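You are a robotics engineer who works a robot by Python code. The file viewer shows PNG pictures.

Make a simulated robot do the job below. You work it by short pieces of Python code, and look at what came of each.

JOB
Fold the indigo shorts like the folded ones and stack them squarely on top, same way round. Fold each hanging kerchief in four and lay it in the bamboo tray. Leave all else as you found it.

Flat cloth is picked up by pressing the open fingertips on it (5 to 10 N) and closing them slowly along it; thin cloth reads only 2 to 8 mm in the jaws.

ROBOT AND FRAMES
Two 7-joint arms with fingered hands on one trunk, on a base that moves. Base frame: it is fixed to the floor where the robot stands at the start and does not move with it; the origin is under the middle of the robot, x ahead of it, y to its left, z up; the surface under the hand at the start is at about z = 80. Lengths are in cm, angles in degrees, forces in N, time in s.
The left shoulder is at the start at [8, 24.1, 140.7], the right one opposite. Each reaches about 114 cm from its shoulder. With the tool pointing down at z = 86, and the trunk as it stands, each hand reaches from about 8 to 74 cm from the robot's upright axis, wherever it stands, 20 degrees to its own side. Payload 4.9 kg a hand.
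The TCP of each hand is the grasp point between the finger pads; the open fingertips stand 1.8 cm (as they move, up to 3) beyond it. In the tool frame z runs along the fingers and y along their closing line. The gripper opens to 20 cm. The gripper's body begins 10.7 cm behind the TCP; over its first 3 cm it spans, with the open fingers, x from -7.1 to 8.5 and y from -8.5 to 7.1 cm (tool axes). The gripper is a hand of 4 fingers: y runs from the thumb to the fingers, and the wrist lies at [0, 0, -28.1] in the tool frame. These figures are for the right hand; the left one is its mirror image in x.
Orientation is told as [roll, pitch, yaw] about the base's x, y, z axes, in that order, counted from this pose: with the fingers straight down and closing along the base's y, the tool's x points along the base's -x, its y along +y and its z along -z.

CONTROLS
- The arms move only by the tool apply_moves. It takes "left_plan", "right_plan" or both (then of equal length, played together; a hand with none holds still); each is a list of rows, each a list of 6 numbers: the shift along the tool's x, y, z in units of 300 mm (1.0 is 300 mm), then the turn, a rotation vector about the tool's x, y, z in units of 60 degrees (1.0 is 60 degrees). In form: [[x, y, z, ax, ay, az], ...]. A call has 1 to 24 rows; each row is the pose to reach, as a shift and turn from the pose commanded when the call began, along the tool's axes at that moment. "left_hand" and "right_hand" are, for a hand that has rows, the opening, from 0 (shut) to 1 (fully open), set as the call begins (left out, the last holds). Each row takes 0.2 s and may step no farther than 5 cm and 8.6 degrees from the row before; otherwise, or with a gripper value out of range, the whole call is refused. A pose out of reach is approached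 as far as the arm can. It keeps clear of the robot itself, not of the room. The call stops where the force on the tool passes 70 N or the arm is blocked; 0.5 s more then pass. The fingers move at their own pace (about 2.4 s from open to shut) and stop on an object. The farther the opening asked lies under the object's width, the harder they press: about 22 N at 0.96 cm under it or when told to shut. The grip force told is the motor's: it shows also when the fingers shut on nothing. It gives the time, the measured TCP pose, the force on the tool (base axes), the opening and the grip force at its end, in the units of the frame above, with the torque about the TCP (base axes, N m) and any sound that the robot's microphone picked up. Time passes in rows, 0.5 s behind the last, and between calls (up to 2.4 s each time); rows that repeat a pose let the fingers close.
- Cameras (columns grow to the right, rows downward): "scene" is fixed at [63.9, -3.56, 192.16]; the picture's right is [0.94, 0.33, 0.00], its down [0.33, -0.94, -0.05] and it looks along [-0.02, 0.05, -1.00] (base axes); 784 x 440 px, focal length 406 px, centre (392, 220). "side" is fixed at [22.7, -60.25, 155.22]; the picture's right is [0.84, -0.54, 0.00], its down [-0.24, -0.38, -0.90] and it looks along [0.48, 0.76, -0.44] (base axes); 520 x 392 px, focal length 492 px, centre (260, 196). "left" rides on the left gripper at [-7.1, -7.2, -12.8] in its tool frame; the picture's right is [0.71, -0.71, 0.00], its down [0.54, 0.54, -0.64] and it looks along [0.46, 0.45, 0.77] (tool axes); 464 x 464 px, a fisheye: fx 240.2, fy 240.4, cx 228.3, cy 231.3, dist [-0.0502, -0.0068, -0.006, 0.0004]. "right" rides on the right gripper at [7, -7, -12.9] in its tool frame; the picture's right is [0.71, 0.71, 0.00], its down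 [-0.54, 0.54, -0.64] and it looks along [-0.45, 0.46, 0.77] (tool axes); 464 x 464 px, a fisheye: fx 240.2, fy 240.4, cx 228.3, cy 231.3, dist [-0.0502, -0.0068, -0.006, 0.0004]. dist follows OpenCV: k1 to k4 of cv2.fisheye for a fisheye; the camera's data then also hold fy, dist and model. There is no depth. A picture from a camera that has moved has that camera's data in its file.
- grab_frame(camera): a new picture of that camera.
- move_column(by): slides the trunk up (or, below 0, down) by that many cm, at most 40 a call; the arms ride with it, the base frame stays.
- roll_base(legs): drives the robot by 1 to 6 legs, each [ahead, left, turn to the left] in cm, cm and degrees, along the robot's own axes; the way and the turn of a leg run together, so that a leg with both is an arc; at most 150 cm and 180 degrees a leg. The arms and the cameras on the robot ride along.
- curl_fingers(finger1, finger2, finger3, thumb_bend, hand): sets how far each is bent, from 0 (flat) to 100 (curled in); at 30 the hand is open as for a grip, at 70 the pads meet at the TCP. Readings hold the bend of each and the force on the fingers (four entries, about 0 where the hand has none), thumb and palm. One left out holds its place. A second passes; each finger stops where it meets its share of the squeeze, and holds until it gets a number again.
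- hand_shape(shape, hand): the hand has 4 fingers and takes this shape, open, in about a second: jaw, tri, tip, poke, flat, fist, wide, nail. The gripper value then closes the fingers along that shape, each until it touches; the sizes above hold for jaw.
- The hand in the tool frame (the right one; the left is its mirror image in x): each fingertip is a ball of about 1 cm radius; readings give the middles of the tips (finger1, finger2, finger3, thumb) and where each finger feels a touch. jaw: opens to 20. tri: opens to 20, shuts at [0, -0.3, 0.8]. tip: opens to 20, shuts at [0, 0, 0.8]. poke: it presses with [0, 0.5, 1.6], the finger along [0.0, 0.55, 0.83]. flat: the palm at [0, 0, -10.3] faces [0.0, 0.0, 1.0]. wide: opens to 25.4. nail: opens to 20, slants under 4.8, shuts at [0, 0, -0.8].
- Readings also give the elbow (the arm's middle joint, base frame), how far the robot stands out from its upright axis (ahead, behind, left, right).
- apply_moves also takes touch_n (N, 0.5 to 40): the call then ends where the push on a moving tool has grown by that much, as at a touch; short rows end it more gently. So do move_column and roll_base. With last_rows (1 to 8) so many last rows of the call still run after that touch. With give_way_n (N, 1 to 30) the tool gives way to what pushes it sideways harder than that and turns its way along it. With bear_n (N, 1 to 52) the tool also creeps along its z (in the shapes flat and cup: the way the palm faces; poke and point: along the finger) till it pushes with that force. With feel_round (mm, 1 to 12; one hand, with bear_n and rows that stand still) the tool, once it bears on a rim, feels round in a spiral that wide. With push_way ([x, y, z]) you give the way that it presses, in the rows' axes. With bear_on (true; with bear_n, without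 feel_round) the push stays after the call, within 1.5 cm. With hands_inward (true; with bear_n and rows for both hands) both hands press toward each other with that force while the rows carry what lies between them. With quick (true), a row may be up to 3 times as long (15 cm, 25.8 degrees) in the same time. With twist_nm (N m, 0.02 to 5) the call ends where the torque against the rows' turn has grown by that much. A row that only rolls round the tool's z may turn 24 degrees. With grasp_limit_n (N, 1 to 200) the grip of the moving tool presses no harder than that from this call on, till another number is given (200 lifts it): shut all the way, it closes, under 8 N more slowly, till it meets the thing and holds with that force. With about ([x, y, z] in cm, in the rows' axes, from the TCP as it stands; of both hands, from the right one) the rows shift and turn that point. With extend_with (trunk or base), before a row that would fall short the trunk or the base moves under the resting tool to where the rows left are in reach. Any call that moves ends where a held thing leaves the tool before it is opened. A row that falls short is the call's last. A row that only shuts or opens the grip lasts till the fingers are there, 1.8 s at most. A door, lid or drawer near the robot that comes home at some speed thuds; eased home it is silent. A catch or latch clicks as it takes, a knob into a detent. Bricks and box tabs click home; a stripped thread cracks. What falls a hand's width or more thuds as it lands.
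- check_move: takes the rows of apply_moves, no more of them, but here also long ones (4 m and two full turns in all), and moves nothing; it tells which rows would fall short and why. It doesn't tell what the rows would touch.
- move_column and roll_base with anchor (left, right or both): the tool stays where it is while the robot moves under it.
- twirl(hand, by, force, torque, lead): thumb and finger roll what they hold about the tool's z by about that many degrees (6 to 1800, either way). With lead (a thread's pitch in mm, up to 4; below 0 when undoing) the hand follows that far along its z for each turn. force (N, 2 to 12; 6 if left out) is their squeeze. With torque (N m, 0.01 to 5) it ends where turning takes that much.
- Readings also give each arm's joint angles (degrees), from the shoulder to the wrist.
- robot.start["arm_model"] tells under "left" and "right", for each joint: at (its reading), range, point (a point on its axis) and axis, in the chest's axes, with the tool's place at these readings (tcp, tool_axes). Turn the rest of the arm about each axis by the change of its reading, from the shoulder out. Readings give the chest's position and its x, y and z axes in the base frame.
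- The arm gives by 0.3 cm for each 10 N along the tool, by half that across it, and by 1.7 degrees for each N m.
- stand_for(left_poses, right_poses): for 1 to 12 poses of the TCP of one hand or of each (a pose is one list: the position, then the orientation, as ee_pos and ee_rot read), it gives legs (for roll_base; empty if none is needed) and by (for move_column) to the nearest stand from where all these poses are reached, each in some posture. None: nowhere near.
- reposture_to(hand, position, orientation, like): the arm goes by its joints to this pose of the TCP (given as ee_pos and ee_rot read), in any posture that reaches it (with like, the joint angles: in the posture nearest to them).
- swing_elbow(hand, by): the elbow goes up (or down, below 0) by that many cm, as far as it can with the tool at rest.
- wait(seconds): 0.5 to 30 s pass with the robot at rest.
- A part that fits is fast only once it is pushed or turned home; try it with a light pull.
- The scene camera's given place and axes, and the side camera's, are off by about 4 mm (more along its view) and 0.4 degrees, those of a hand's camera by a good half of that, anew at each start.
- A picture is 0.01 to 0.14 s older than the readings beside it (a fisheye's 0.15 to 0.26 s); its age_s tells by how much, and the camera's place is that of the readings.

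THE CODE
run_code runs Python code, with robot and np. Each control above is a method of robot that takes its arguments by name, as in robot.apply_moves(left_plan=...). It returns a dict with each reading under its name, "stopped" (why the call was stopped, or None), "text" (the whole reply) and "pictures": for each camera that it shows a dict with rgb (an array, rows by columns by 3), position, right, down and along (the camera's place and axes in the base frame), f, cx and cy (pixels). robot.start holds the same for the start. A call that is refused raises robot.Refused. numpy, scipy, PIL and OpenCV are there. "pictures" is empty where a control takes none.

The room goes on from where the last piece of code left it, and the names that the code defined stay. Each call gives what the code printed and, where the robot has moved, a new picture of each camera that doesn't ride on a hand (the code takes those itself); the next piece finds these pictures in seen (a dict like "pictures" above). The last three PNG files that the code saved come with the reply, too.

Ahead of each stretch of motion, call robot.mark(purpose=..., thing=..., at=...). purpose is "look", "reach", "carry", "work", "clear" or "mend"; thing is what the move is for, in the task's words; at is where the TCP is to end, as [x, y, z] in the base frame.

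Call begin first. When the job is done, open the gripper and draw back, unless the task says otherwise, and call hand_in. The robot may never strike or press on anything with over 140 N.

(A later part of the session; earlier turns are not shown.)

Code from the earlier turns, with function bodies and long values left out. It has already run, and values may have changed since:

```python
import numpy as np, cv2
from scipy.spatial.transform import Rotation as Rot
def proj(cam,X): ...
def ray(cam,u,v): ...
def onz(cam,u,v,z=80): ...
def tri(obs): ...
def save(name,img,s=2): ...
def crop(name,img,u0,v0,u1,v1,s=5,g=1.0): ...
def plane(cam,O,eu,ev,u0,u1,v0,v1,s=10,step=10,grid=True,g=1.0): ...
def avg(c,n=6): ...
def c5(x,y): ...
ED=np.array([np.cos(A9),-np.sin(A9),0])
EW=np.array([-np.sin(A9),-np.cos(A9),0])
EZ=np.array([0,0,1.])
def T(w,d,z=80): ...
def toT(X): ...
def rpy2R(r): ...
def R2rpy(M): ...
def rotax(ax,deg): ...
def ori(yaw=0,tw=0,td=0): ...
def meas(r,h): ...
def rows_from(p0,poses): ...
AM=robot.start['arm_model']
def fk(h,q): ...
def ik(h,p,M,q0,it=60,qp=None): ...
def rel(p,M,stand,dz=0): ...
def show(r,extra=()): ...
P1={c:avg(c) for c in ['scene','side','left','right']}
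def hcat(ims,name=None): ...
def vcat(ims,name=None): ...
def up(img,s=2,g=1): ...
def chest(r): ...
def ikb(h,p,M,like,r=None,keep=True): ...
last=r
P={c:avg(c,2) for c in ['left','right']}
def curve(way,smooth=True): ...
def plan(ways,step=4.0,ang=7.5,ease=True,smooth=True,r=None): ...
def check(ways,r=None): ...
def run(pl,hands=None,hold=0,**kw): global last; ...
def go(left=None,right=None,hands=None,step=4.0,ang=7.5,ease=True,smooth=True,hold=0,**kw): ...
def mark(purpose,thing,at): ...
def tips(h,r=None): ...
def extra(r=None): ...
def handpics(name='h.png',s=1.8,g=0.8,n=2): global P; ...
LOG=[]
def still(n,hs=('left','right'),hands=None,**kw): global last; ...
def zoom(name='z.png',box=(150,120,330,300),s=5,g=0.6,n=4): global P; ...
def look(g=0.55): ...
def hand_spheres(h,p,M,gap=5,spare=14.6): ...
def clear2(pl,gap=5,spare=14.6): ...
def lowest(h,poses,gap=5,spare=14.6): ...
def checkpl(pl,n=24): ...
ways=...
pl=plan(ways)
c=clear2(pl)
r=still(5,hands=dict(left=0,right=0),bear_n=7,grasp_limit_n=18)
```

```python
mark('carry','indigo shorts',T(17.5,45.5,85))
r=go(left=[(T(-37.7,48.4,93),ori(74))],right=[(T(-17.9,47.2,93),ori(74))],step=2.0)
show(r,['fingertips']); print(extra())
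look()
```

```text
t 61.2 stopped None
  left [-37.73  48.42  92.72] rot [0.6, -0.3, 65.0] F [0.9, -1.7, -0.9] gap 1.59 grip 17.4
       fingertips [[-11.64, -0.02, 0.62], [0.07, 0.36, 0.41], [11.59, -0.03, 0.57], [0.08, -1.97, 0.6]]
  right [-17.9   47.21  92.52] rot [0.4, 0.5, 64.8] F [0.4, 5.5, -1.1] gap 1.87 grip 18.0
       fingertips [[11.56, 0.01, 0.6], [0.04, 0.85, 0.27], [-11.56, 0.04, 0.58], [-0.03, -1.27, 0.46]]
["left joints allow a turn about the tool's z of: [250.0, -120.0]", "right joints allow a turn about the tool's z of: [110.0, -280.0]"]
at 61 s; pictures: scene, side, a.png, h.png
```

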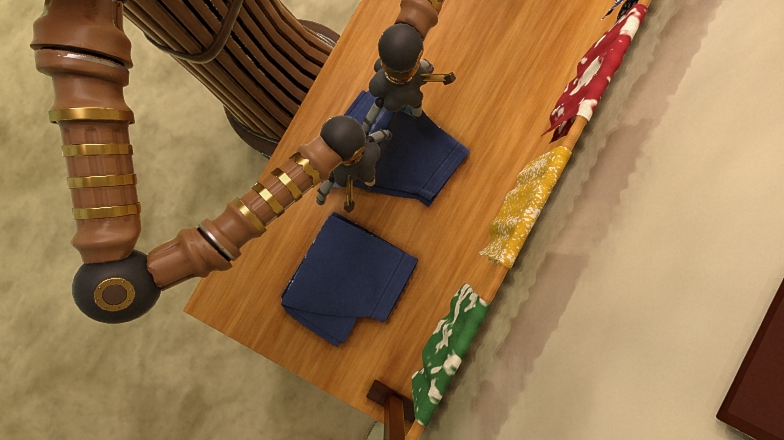

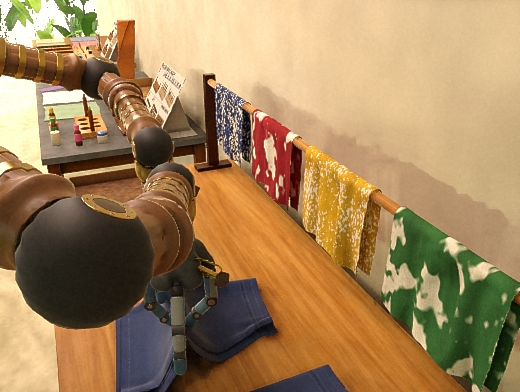

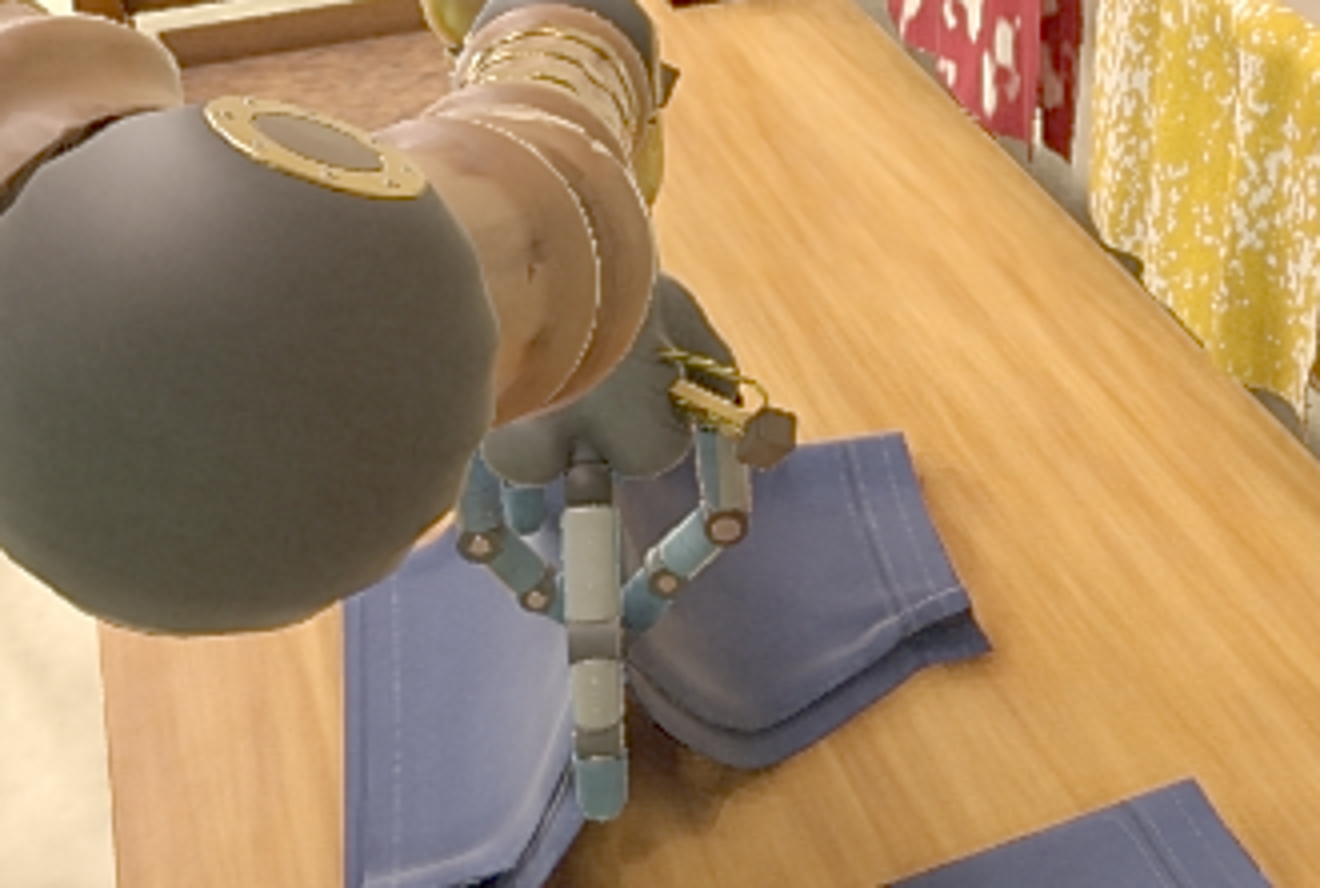

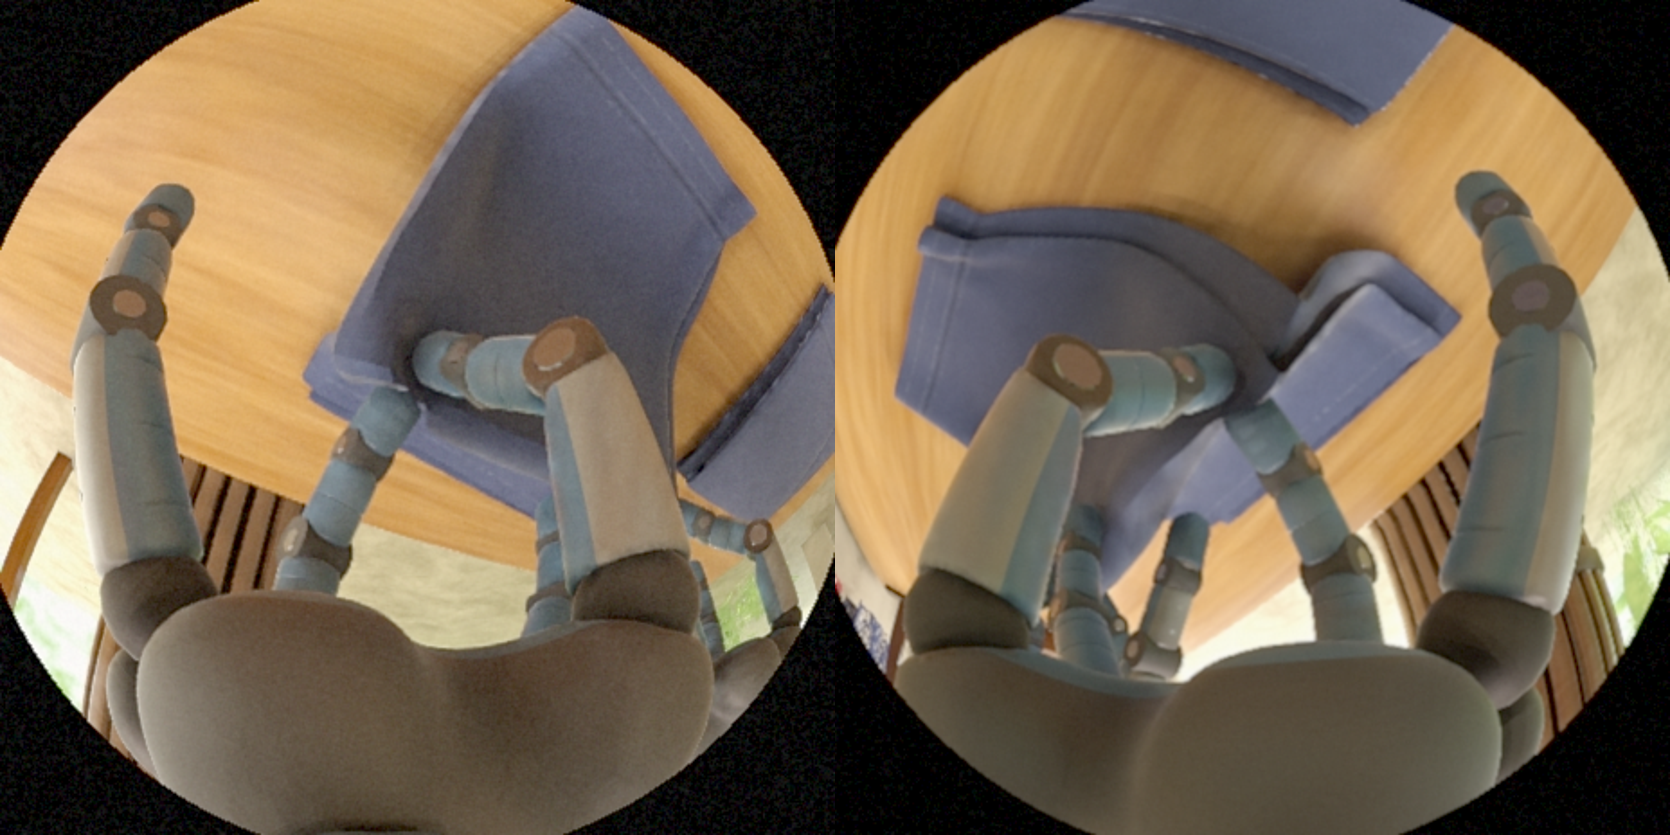

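```python
def pair(cw,cd,z,sep,line=0,off=-12,td=0):
    """two pinches on a line (turned by line deg), closing across it; td: wrists lean to the far side"""
    Q=rotax(EZ,line); out={}
    for h,s in (('left',-1),('right',1)):
        M=Q@rotax(np.cross(EZ,ED),td)@ori(90+off)
        out[h]=(T(cw,cd,z)+Q@EW*s*sep/2,M)
    return out
def W(*ps): return {h:[p[h] for p in ps] for h in ('left','right')}
ways=W(pair(-28,49.5,103,19.9,0),pair(-30,55,112,20.0,4),pair(-33,60,115,20.0,7.5))
pl=plan(ways,step=3.0); print(clear2(pl,0,11.5)); checkpl(pl)
r=run(pl); show(r)
def rollto(w,d,head=-9.0,**kw):
    global last
    x,y,h=last['robot x, y, heading']; c=T(w,d,0); dx=c[:2]-[x,y]; turn=head-h
    # the way and the turn run together: the chord lies along the mean heading
    a=np.radians(h+turn/2); v=np.array([np.cos(a)*dx[0]+np.sin(a)*dx[1],-np.sin(a)*dx[0]+np.cos(a)*dx[1]])
    last=robot.roll_base(legs=[[float(v[0]),float(v[1]),float(turn)]],**kw); LOG.append(last['text'])
    x,y,h=last['robot x, y, heading']; print('base',toT([x,y,0]),h,last['stopped']); return last
P['side']=avg('side',3); crop('a.png',P['side']['rgb'],60,100,360,392,4,g=0.55)
if r['left_finger_gap']>1.2 and r['right_finger_gap']>1.2 and not r['stopped']:
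    r=rollto(-5,1.0); show(r)
handpics(g=0.6)
```

```text
[1.8 1.7 1.7 1.8 1.8 1.8 1.8 1.8 1.8 1.8 1.8]
['every row is in reach']
t 64.0 stopped None
  left [-42.99  58.75 114.98] rot [0.1, 0.2, 76.4] F [0.8, -1.5, -1.4] gap 1.59 grip 18.5
  right [-23.16  61.36 114.95] rot [0.0, -0.1, 76.8] F [1.0, 4.1, -2.0] gap 1.85 grip 18.1
base [-5.9   0.84  0.  ] -8.6 None
t 67.8 stopped None
  left [  3.02  61.01 114.95] rot [0.0, -0.1, 67.9] F [1.3, -1.4, 0.4] gap 1.59 grip 18.2
  right [ 22.97  60.66 114.89] rot [-0.1, -0.2, 68.2] F [2.1, 4.8, -1.2] gap 1.85 grip 18.4
at 68 s; pictures: scene, side, a.png, h.png
```

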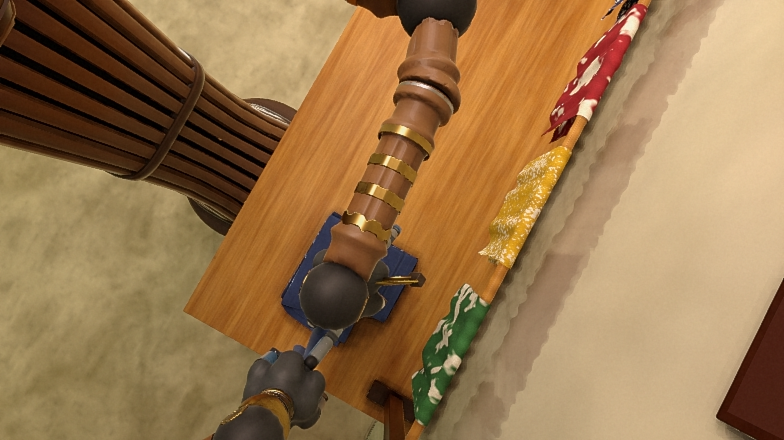

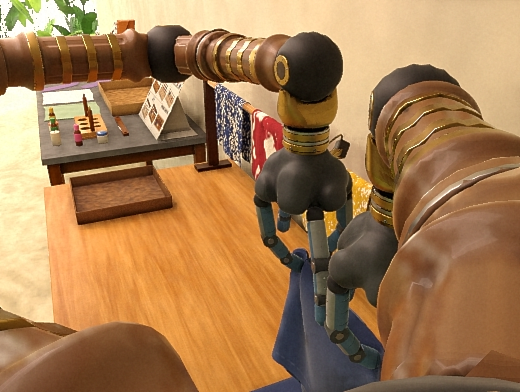

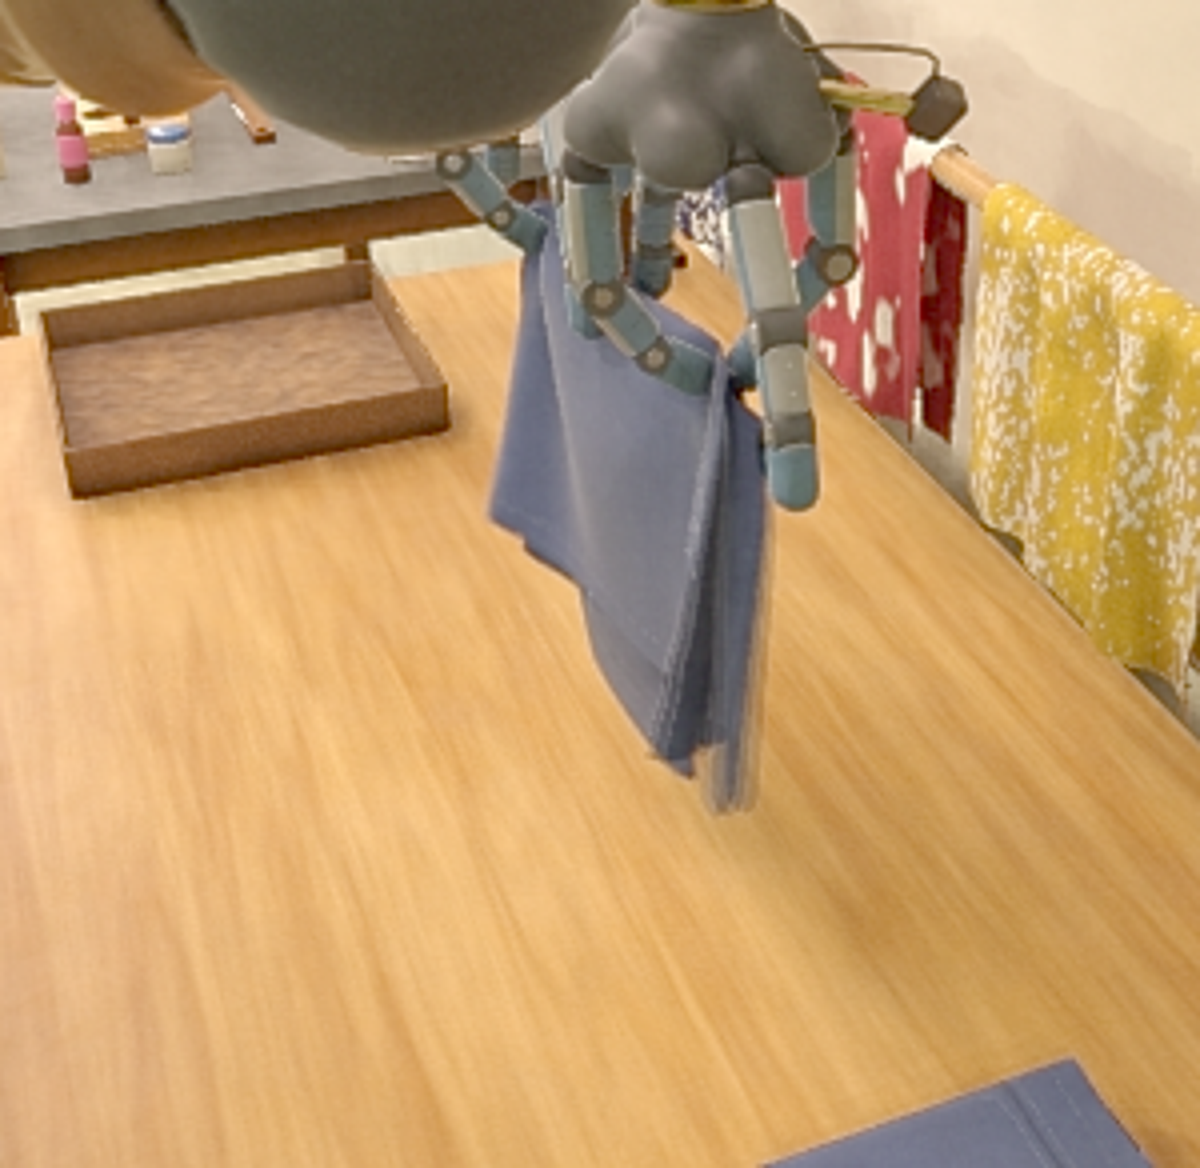

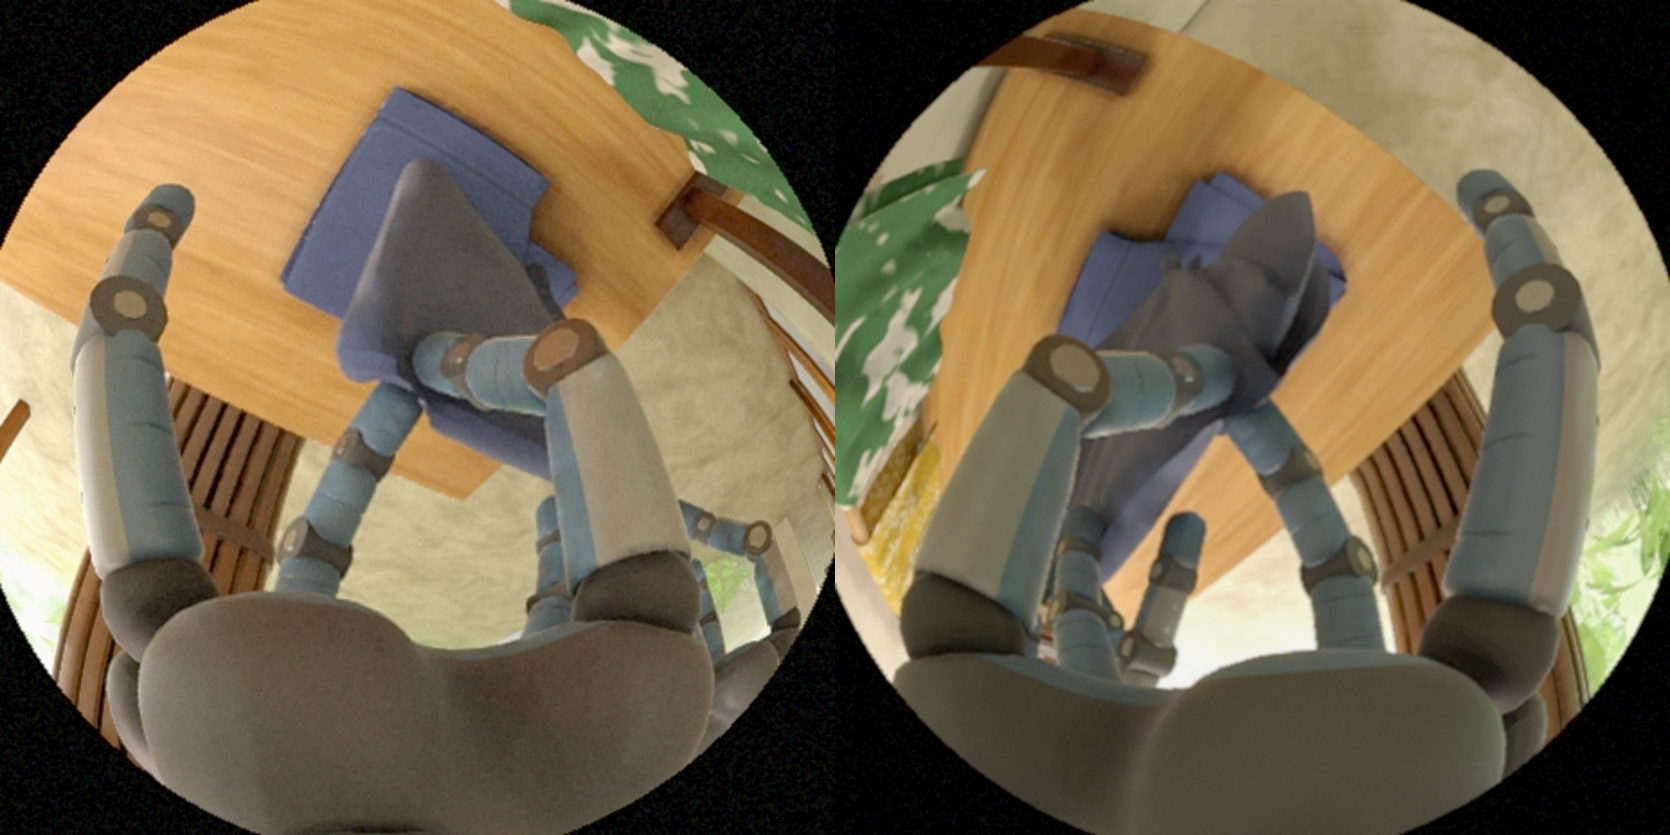

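```python
P={c:avg(c,4) for c in ['left','right','side']}
hcat([up(P['left']['rgb'][40:240,140:340],4,0.55),up(P['right']['rgb'][60:260,110:310],4,0.55)],'a.png')
hcat([plane(P['left'],[0,0,82],EW,ED,-12,33,38,80,s=17,step=5,g=0.6),plane(P['right'],[0,0,82],EW,ED,-12,33,38,80,s=17,step=5,g=0.6)],'b.png')
crop('c.png',P['side']['rgb'],240,220,420,392,6,g=0.55)
print(toT(P['left']['position']),toT(P['right']['position']))
```

```text
[ -2.4   69.71 127.83] [ 31.63  65.9  127.12]
at 69 s; pictures: a.png, b.png, c.png
```

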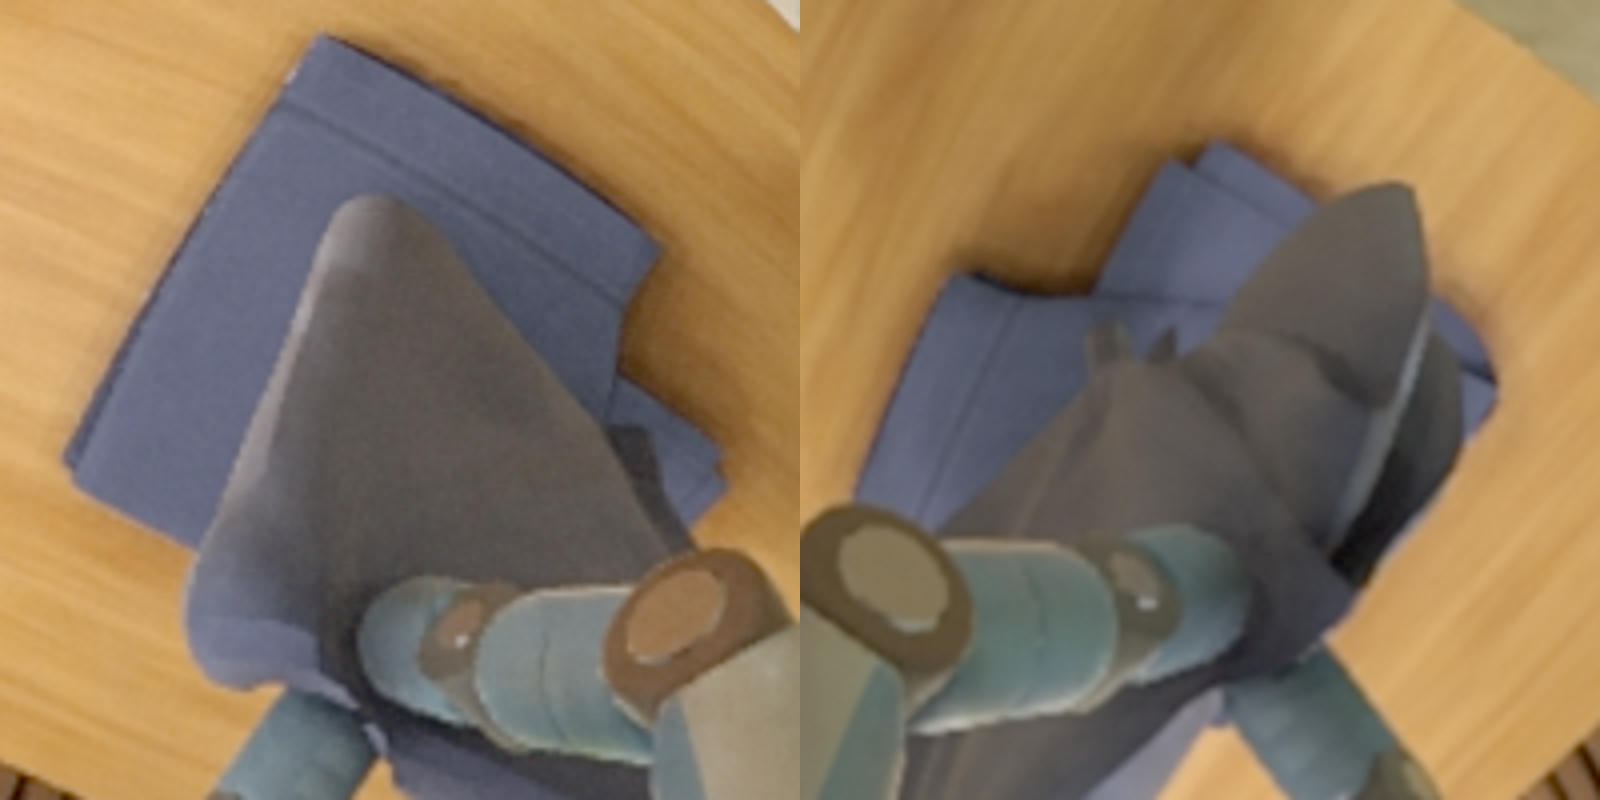

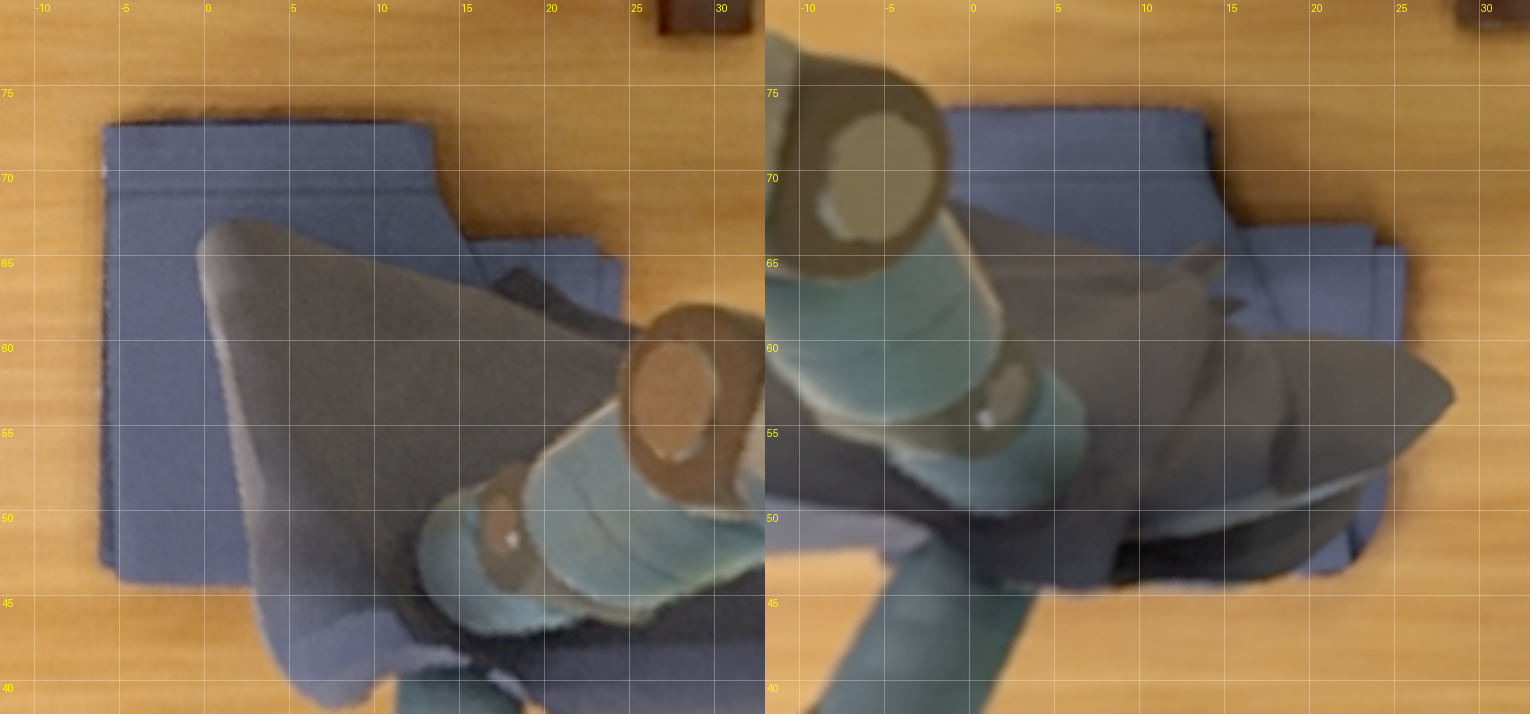

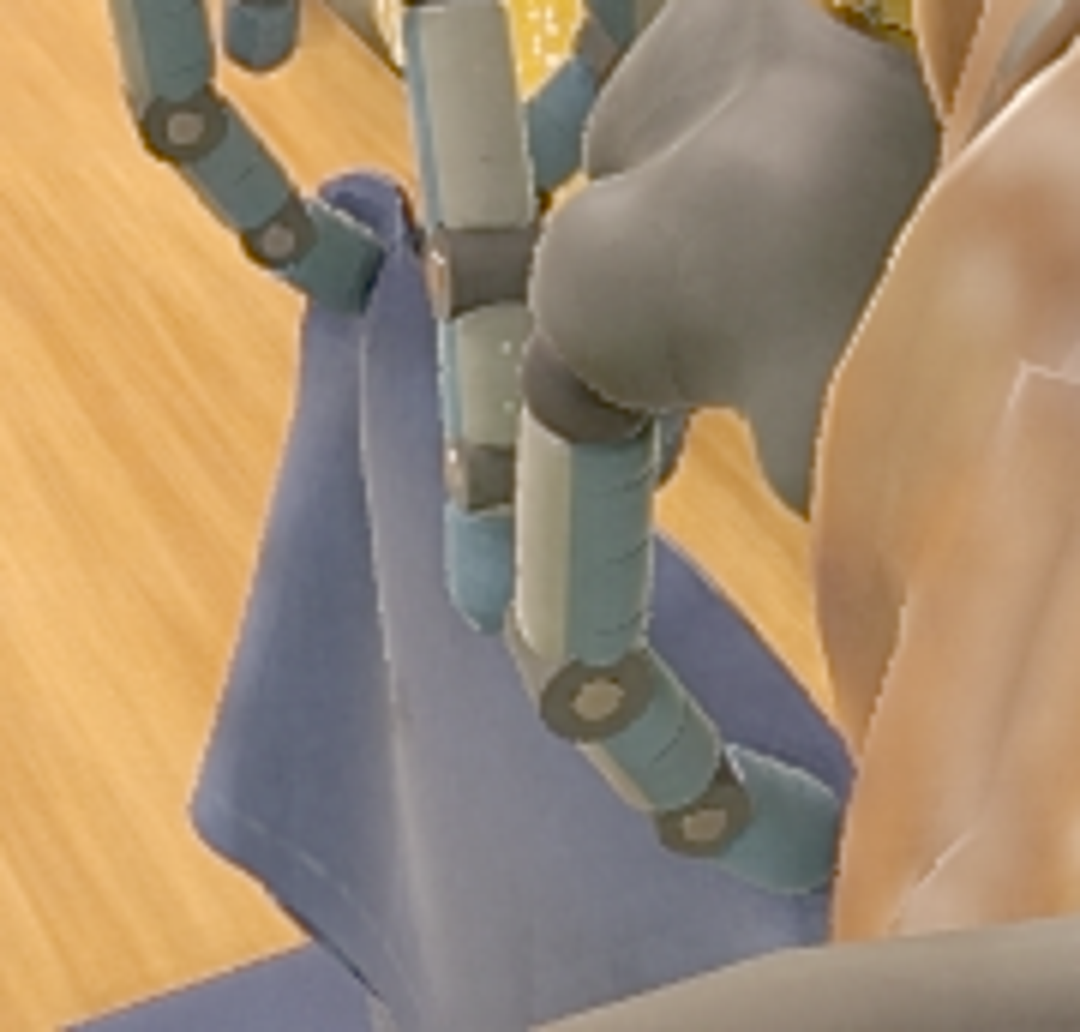

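```python
def pair(cw,cd,z,sep,line=0,off=-12,td=0):
    Q=rotax(EZ,line); out={}
    if np.isscalar(off): off=(off,off)
    for h,s,o in (('left',-1,off[0]),('right',1,off[1])):
        M=Q@rotax(np.cross(EZ,ED),td)@ori(90+o)
        out[h]=(T(cw,cd,z)+Q@EW*s*sep/2,M)
    return out
ways=W(pair(8.5,70,113.5,20.1,-1,-12,-3),pair(7.7,73.3,108,20.2,-1,-12,-8),pair(7.7,71,104,20.2,-1,-12,-12),pair(7.7,68.3,100.5,20.2,-1,-12,-15),pair(7.7,63,97.3,20.2,-1,-11,-20),pair(7.7,57,95.5,20.2,-1,(-9,-13),-25))
rest=W(pair(7.7,50.7,90,20.2,-1,(-7,-15),-34),pair(7.7,47.2,84.5,20.2,-1,(-6,-16),-40))
pl=plan({h:ways[h]+rest[h] for h in ways},step=2.2); print(clear2(pl,0,11.5)); print(lowest('left',pl['left'][-3:],0.5,11.5),lowest('right',pl['right'][-3:],0.5,11.5)); res=checkpl(pl)
if 'every row is in reach' in res['text']:
    r=go(**ways,step=2.2); show(r)
    handpics(g=0.6,n=3)
    hcat([plane(P['left'],[0,0,82],EW,ED,-12,33,38,84,s=17,step=5,g=0.6),plane(P['right'],[0,0,82],EW,ED,-12,33,38,84,s=17,step=5,g=0.6)],'b.png')
```

```text
[1.8 1.8 1.8 1.8 1.8 1.8 1.9 1.9 1.9 1.9 1.9 1.9 1.8 1.7 1.6 1.5 1.5 1.5
 1.5 1.5 1.6 1.6 1.6 1.6 1.6 1.6]
[85.  83.1 82. ] [83.9 82.  80.9]
['right hand would fall short: row 20, 21, 22, 23, 24 (row 20: joint 5 at its end (1 is at the shoulder); short by 0.8 cm and 1.0 degrees; another posture of the arm reaches the last pose; with extend_with the robot looks for a place from which the rows are in reach)']
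at 69 s; pictures: scene, side
```

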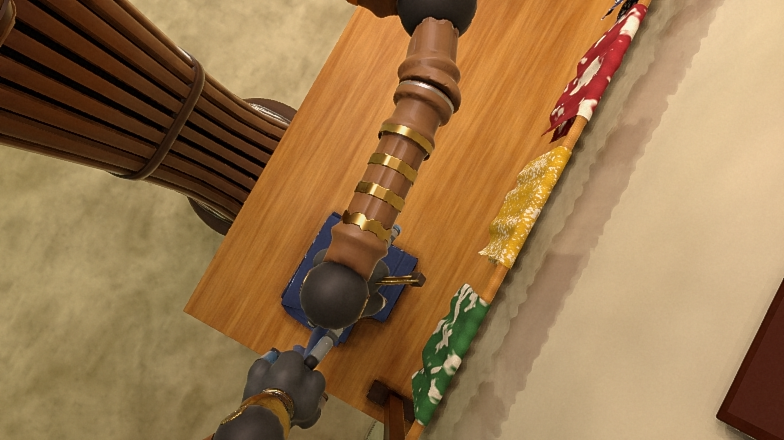

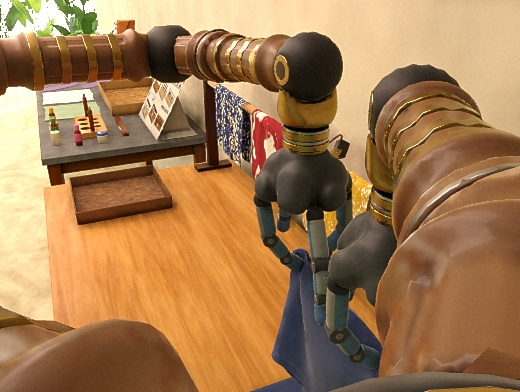

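```python
print(last['left_joint angles'],last['right_joint angles'])
def family(h,p,M,dz=0,dd=0,r=None):
    r=r or last; c,Q=chest(r); c=c+[0,0,dz]+ED*dd
    out=[]
    q=np.array(r[h+'_joint angles'])
    for q3 in (-60,-75,-90,-105,-120,-135):
        qp=q.copy(); qp[2]=q3
        qq=qp.copy(); rg=np.array(AM[h]['range'])
        for k in range(80):
            x,Rm,pts,axs=fk(h,qq); e=np.r_[(Q.T@(p-c)-x)/30,Rot.from_matrix(Q.T@M@Rm.T).as_rotvec()]
            J=np.vstack([np.cross(axs,x-pts).T/30,axs.T]); J[:,2]=0
            dq=J.T@np.linalg.solve(J@J.T+1e-3*np.eye(6),e); n=np.abs(dq).max()
            qq+=np.degrees(dq*min(1,0.3/max(n,1e-9)))
        ok=np.all(qq>rg[:,0]+3)&np.all(qq<rg[:,1]-3)
        print('   ',np.round(qq),'ok' if ok else '--',round(np.linalg.norm(e),3),toT(Q@pts[3]+c))
for td,dz in ((-40,0),(-28,0),(-40,-15)):
    pp=pair(7.7,47.2,84.5,20.2,-1,(-6,-16),td); print(td,dz)
    family('right',*pp['right'],dz=dz)
for td in (-20,-25,-30):
    rest=W(pair(7.7,50.7,90,20.2,-1,(-7,-15),td),pair(7.7,47.2,84.5,20.2,-1,(-6,-16),td))
    ways=W(pair(8.5,70,113.5,20.1,-1,-12,-3),pair(7.7,73.3,108,20.2,-1,-12,-8),pair(7.7,68.3,100.5,20.2,-1,-12,-13),pair(7.7,57,95.5,20.2,-1,(-9,-13),-19))
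    print(td); checkpl(plan({h:ways[h]+rest[h] for h in ways},step=2.2))
```

```text
[15.4, 86.8, -83.8, 101.5, -92.2, 96.6, 72.4] [61.2, 97.1, -91.1, 118.7, -84.7, 85.4, 70.3]
-40 0
    [  96.  -56.  -60.  140. -186.   74.  -46.] -- 0.63 [-10.02  10.   106.36]
    [  79.  -18.  -75.  142. -207.  109.   -8.] -- 0.615 [ -5.88  12.1  103.34]
    [  82.    9.  -90.  138. -178.  130.   28.] -- 0.681 [15.92 13.09 95.95]
    [  83.   34. -105.  141. -154.  112.   69.] -- 0.594 [32.14 12.85 97.77]
    [  80.   55. -120.  140. -182.   84.   85.] -- 0.686 [ 46.36  12.35 105.06]
    [  84.   58. -135.  137. -187.   74.   92.] -- 0.349 [ 49.93   8.37 107.96]
-28 0
    [  98.  -57.  -60.  136. -202.   82.  -46.] -- 0.298 [ -9.4   10.49 105.85]
    [  80.  -16.  -75.  138. -204.  117.  -10.] -- 0.468 [ -4.86  12.91 102.75]
    [  84.    7.  -90.  134. -176.  131.   26.] -- 0.533 [14.77 13.18 96.05]
    [  84.   33. -105.  137. -148.  112.   67.] -- 0.466 [31.3  12.54 97.5 ]
    [  79.   54. -120.  137. -161.   87.   83.] ok 0.304 [ 45.91  12.39 104.72]
    [  83.   58. -135.  136. -170.   79.   88.] -- 0.02 [ 52.16  11.58 110.33]
-40 -15
    [  88.  -58.  -60.  154. -196.   85.  -42.] -- 0.153 [-9.96  6.28 91.4 ]
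    [  79.  -20.  -75.  152. -197.  114.   -5.] -- 0.241 [-6.45 11.32 88.67]
    [  85.    4.  -90.  152. -182.  129.   22.] -- 0.335 [12.17 13.17 81.38]
    [  91.   24. -105.  153. -166.  117.   50.] -- 0.252 [45.64 15.75 89.99]
    [  84.   58. -120.  154. -168.   93.   84.] -- 0.15 [48.39 10.91 91.61]
    [  64.   83. -135.  154. -174.   86.  120.] -- 0.0 [ 57.35  31.02 117.28]
-20
['every row is in reach']
-25
['every row is in reach']
-30
['right hand would fall short: row 21, 22, 23, 24 (row 21: joint 5 at its end (1 is at the shoulder); short by 0.4 cm and 0.0 degrees; another posture of the arm reaches the last pose; with extend_with the robot looks for a place from which the rows are in reach)']
at 69 s; pictures: scene, side
```

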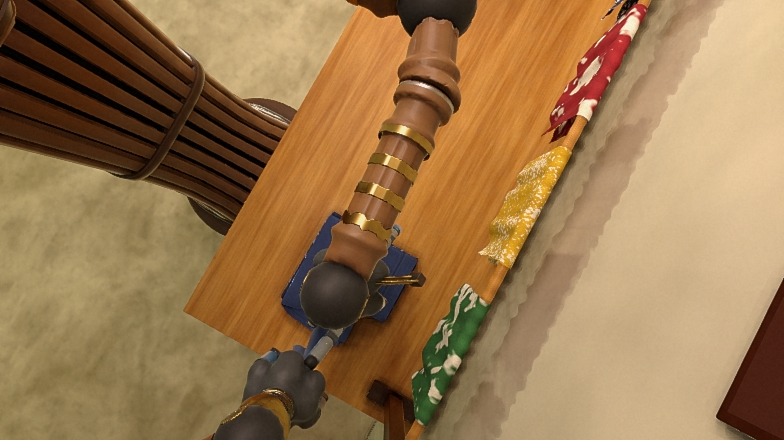

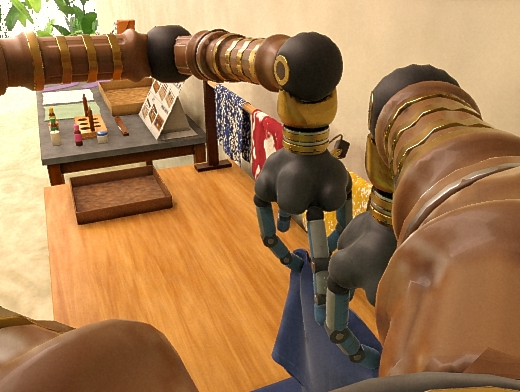

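```python
ways=W(pair(8.5,70,113.5,20.1,-1,-12,-3),pair(7.7,73.3,108,20.2,-1,-12,-7),pair(7.7,71,104,20.2,-1,-12,-10),pair(7.7,68.3,100.5,20.2,-1,-12,-13),pair(7.7,63,97.3,20.2,-1,-12,-16),pair(7.7,57,95.5,20.2,-1,(-10,-13),-19))
r=go(**ways,step=2.2); show(r)
handpics(g=0.6,n=3)
hcat([plane(P['left'],[0,0,82],EW,ED,-12,33,38,84,s=17,step=5,g=0.6),plane(P['right'],[0,0,82],EW,ED,-12,33,38,84,s=17,step=5,g=0.6)],'b.png')
```

```text
t 73.8 stopped None
  left [-2.4  57.18 95.51] rot [-18.5, -3.2, 70.4] F [1.2, -2.1, 1.7] gap 1.56 grip 18.3
  right [17.74 56.8  95.5 ] rot [-18.5, -4.0, 67.9] F [1.2, 5.9, -2.1] gap 1.77 grip 18.3
at 74 s; pictures: scene, side, h.png, b.png
```

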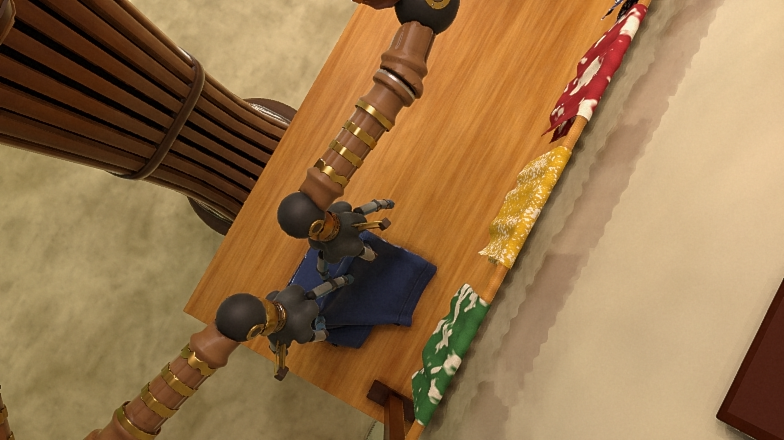

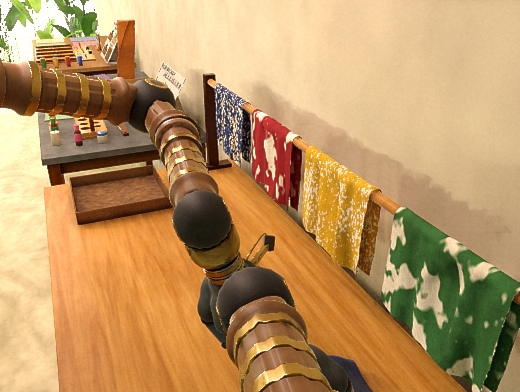

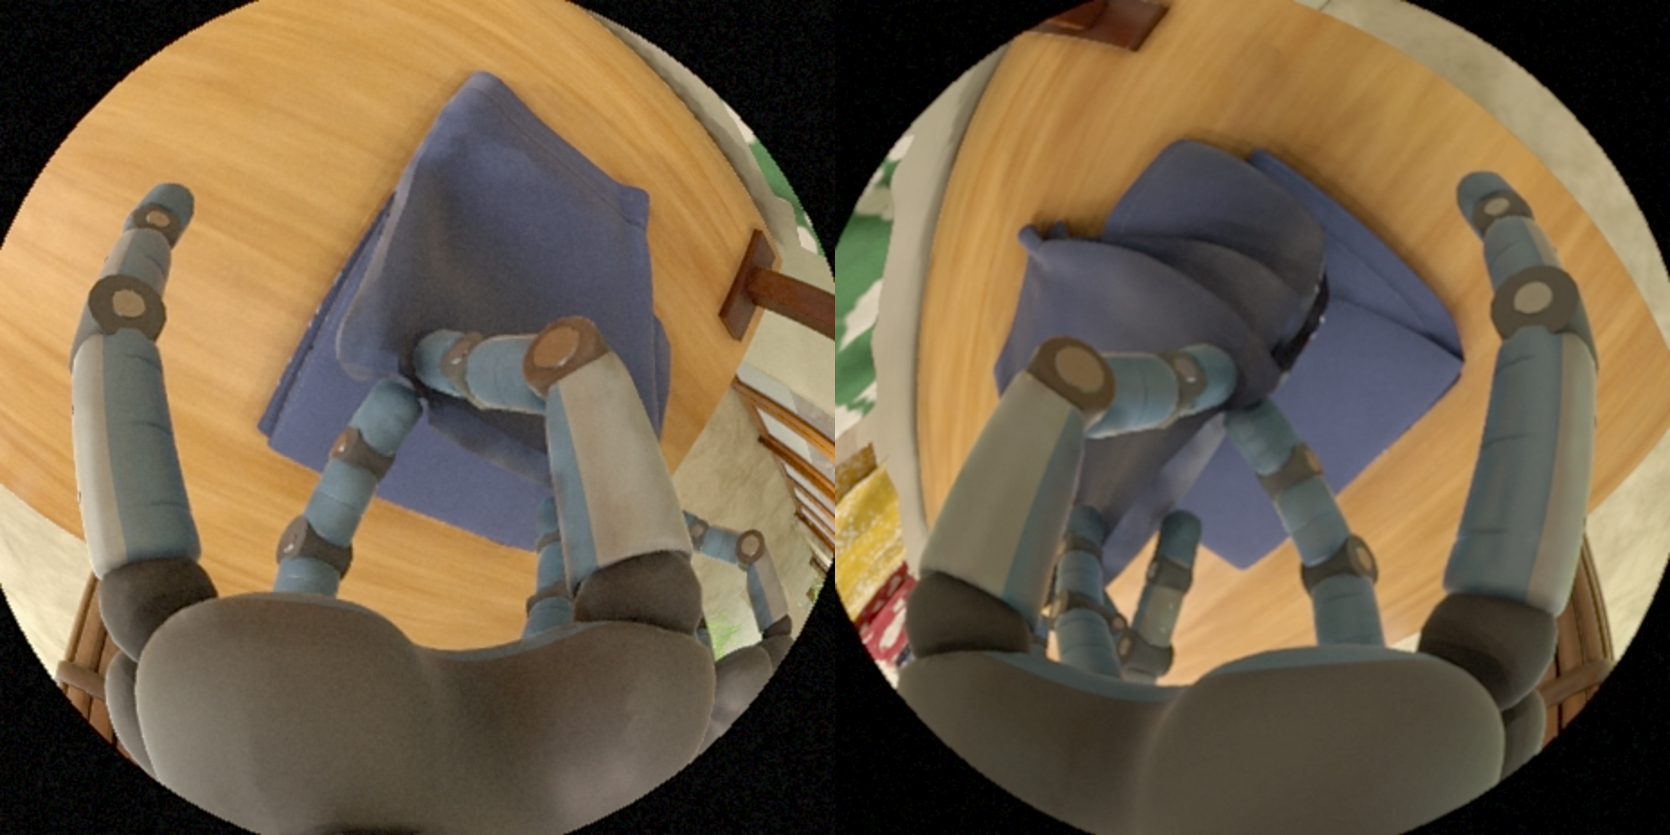

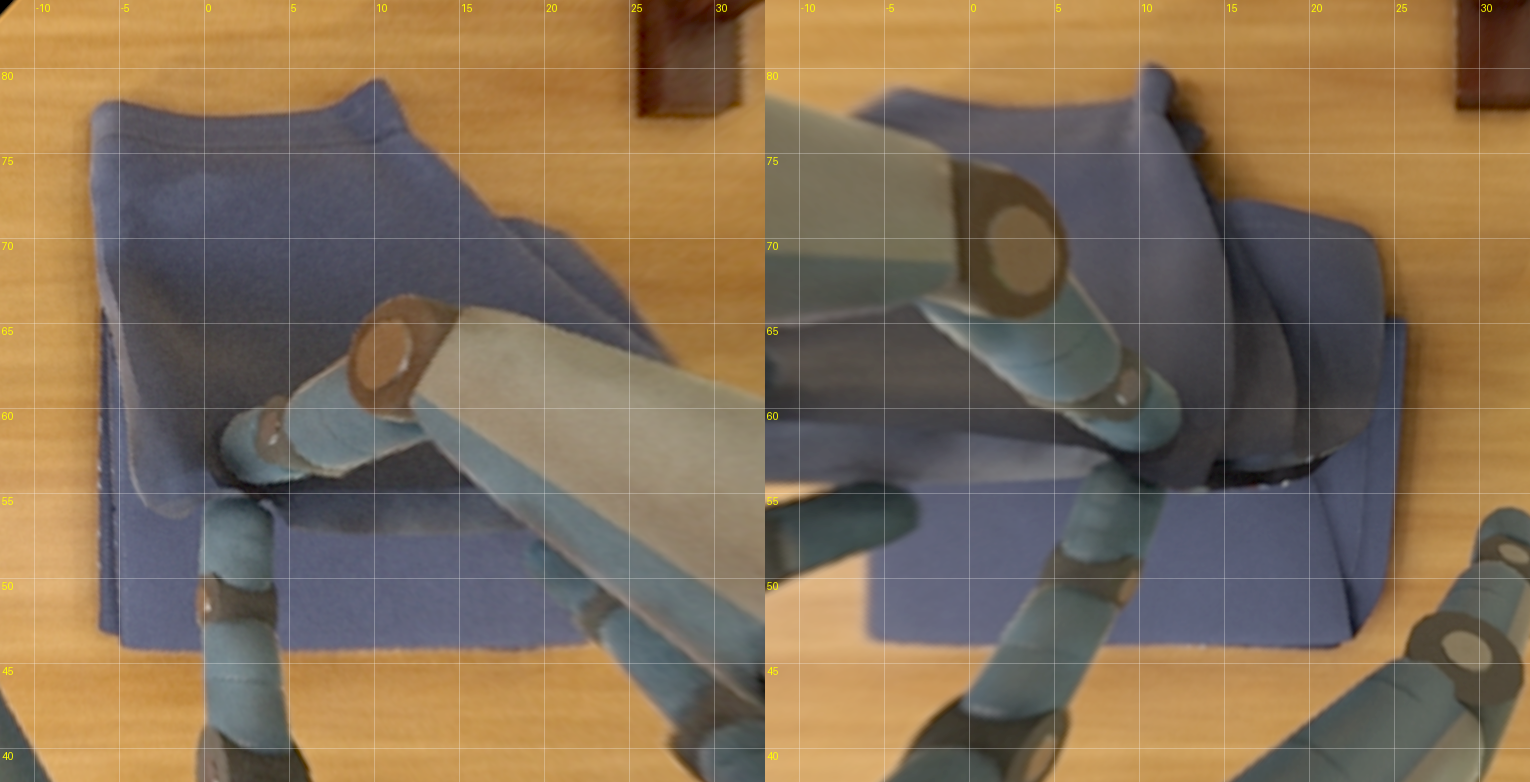

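```python
ways=W(pair(8.0,53,94,20.2,-1,(-9,-14),-21),pair(8.1,49.7,90.5,20.2,-1,(-7,-15),-25))
r=go(**ways,step=1.6); show(r)
handpics(g=0.6,n=3)
hcat([plane(P['left'],[0,0,82.5],EW,ED,-12,33,38,84,s=17,step=5,g=0.6),plane(P['right'],[0,0,82.5],EW,ED,-12,33,38,84,s=17,step=5,g=0.6)],'b.png')
P['scene']=avg('scene',3)
hcat([plane(P['scene'],[0,0,82.5],EW,ED,-12,33,38,84,s=17,step=5,g=0.55),plane(P1['scene'],[0,0,82],EW,ED,-12,33,38,84,s=17,step=5,g=0.55)],'a.png')
```

```text
t 75.8 stopped None
  left [-2.01 49.88 90.45] rot [-24.9, -2.8, 73.7] F [2.9, -1.1, 2.2] gap 1.56 grip 17.6
  right [18.21 49.54 90.53] rot [-24.5, -6.5, 66.2] F [1.5, 5.6, -1.8] gap 1.77 grip 18.1
at 76 s; pictures: scene, side, h.png, b.png, a.png
```

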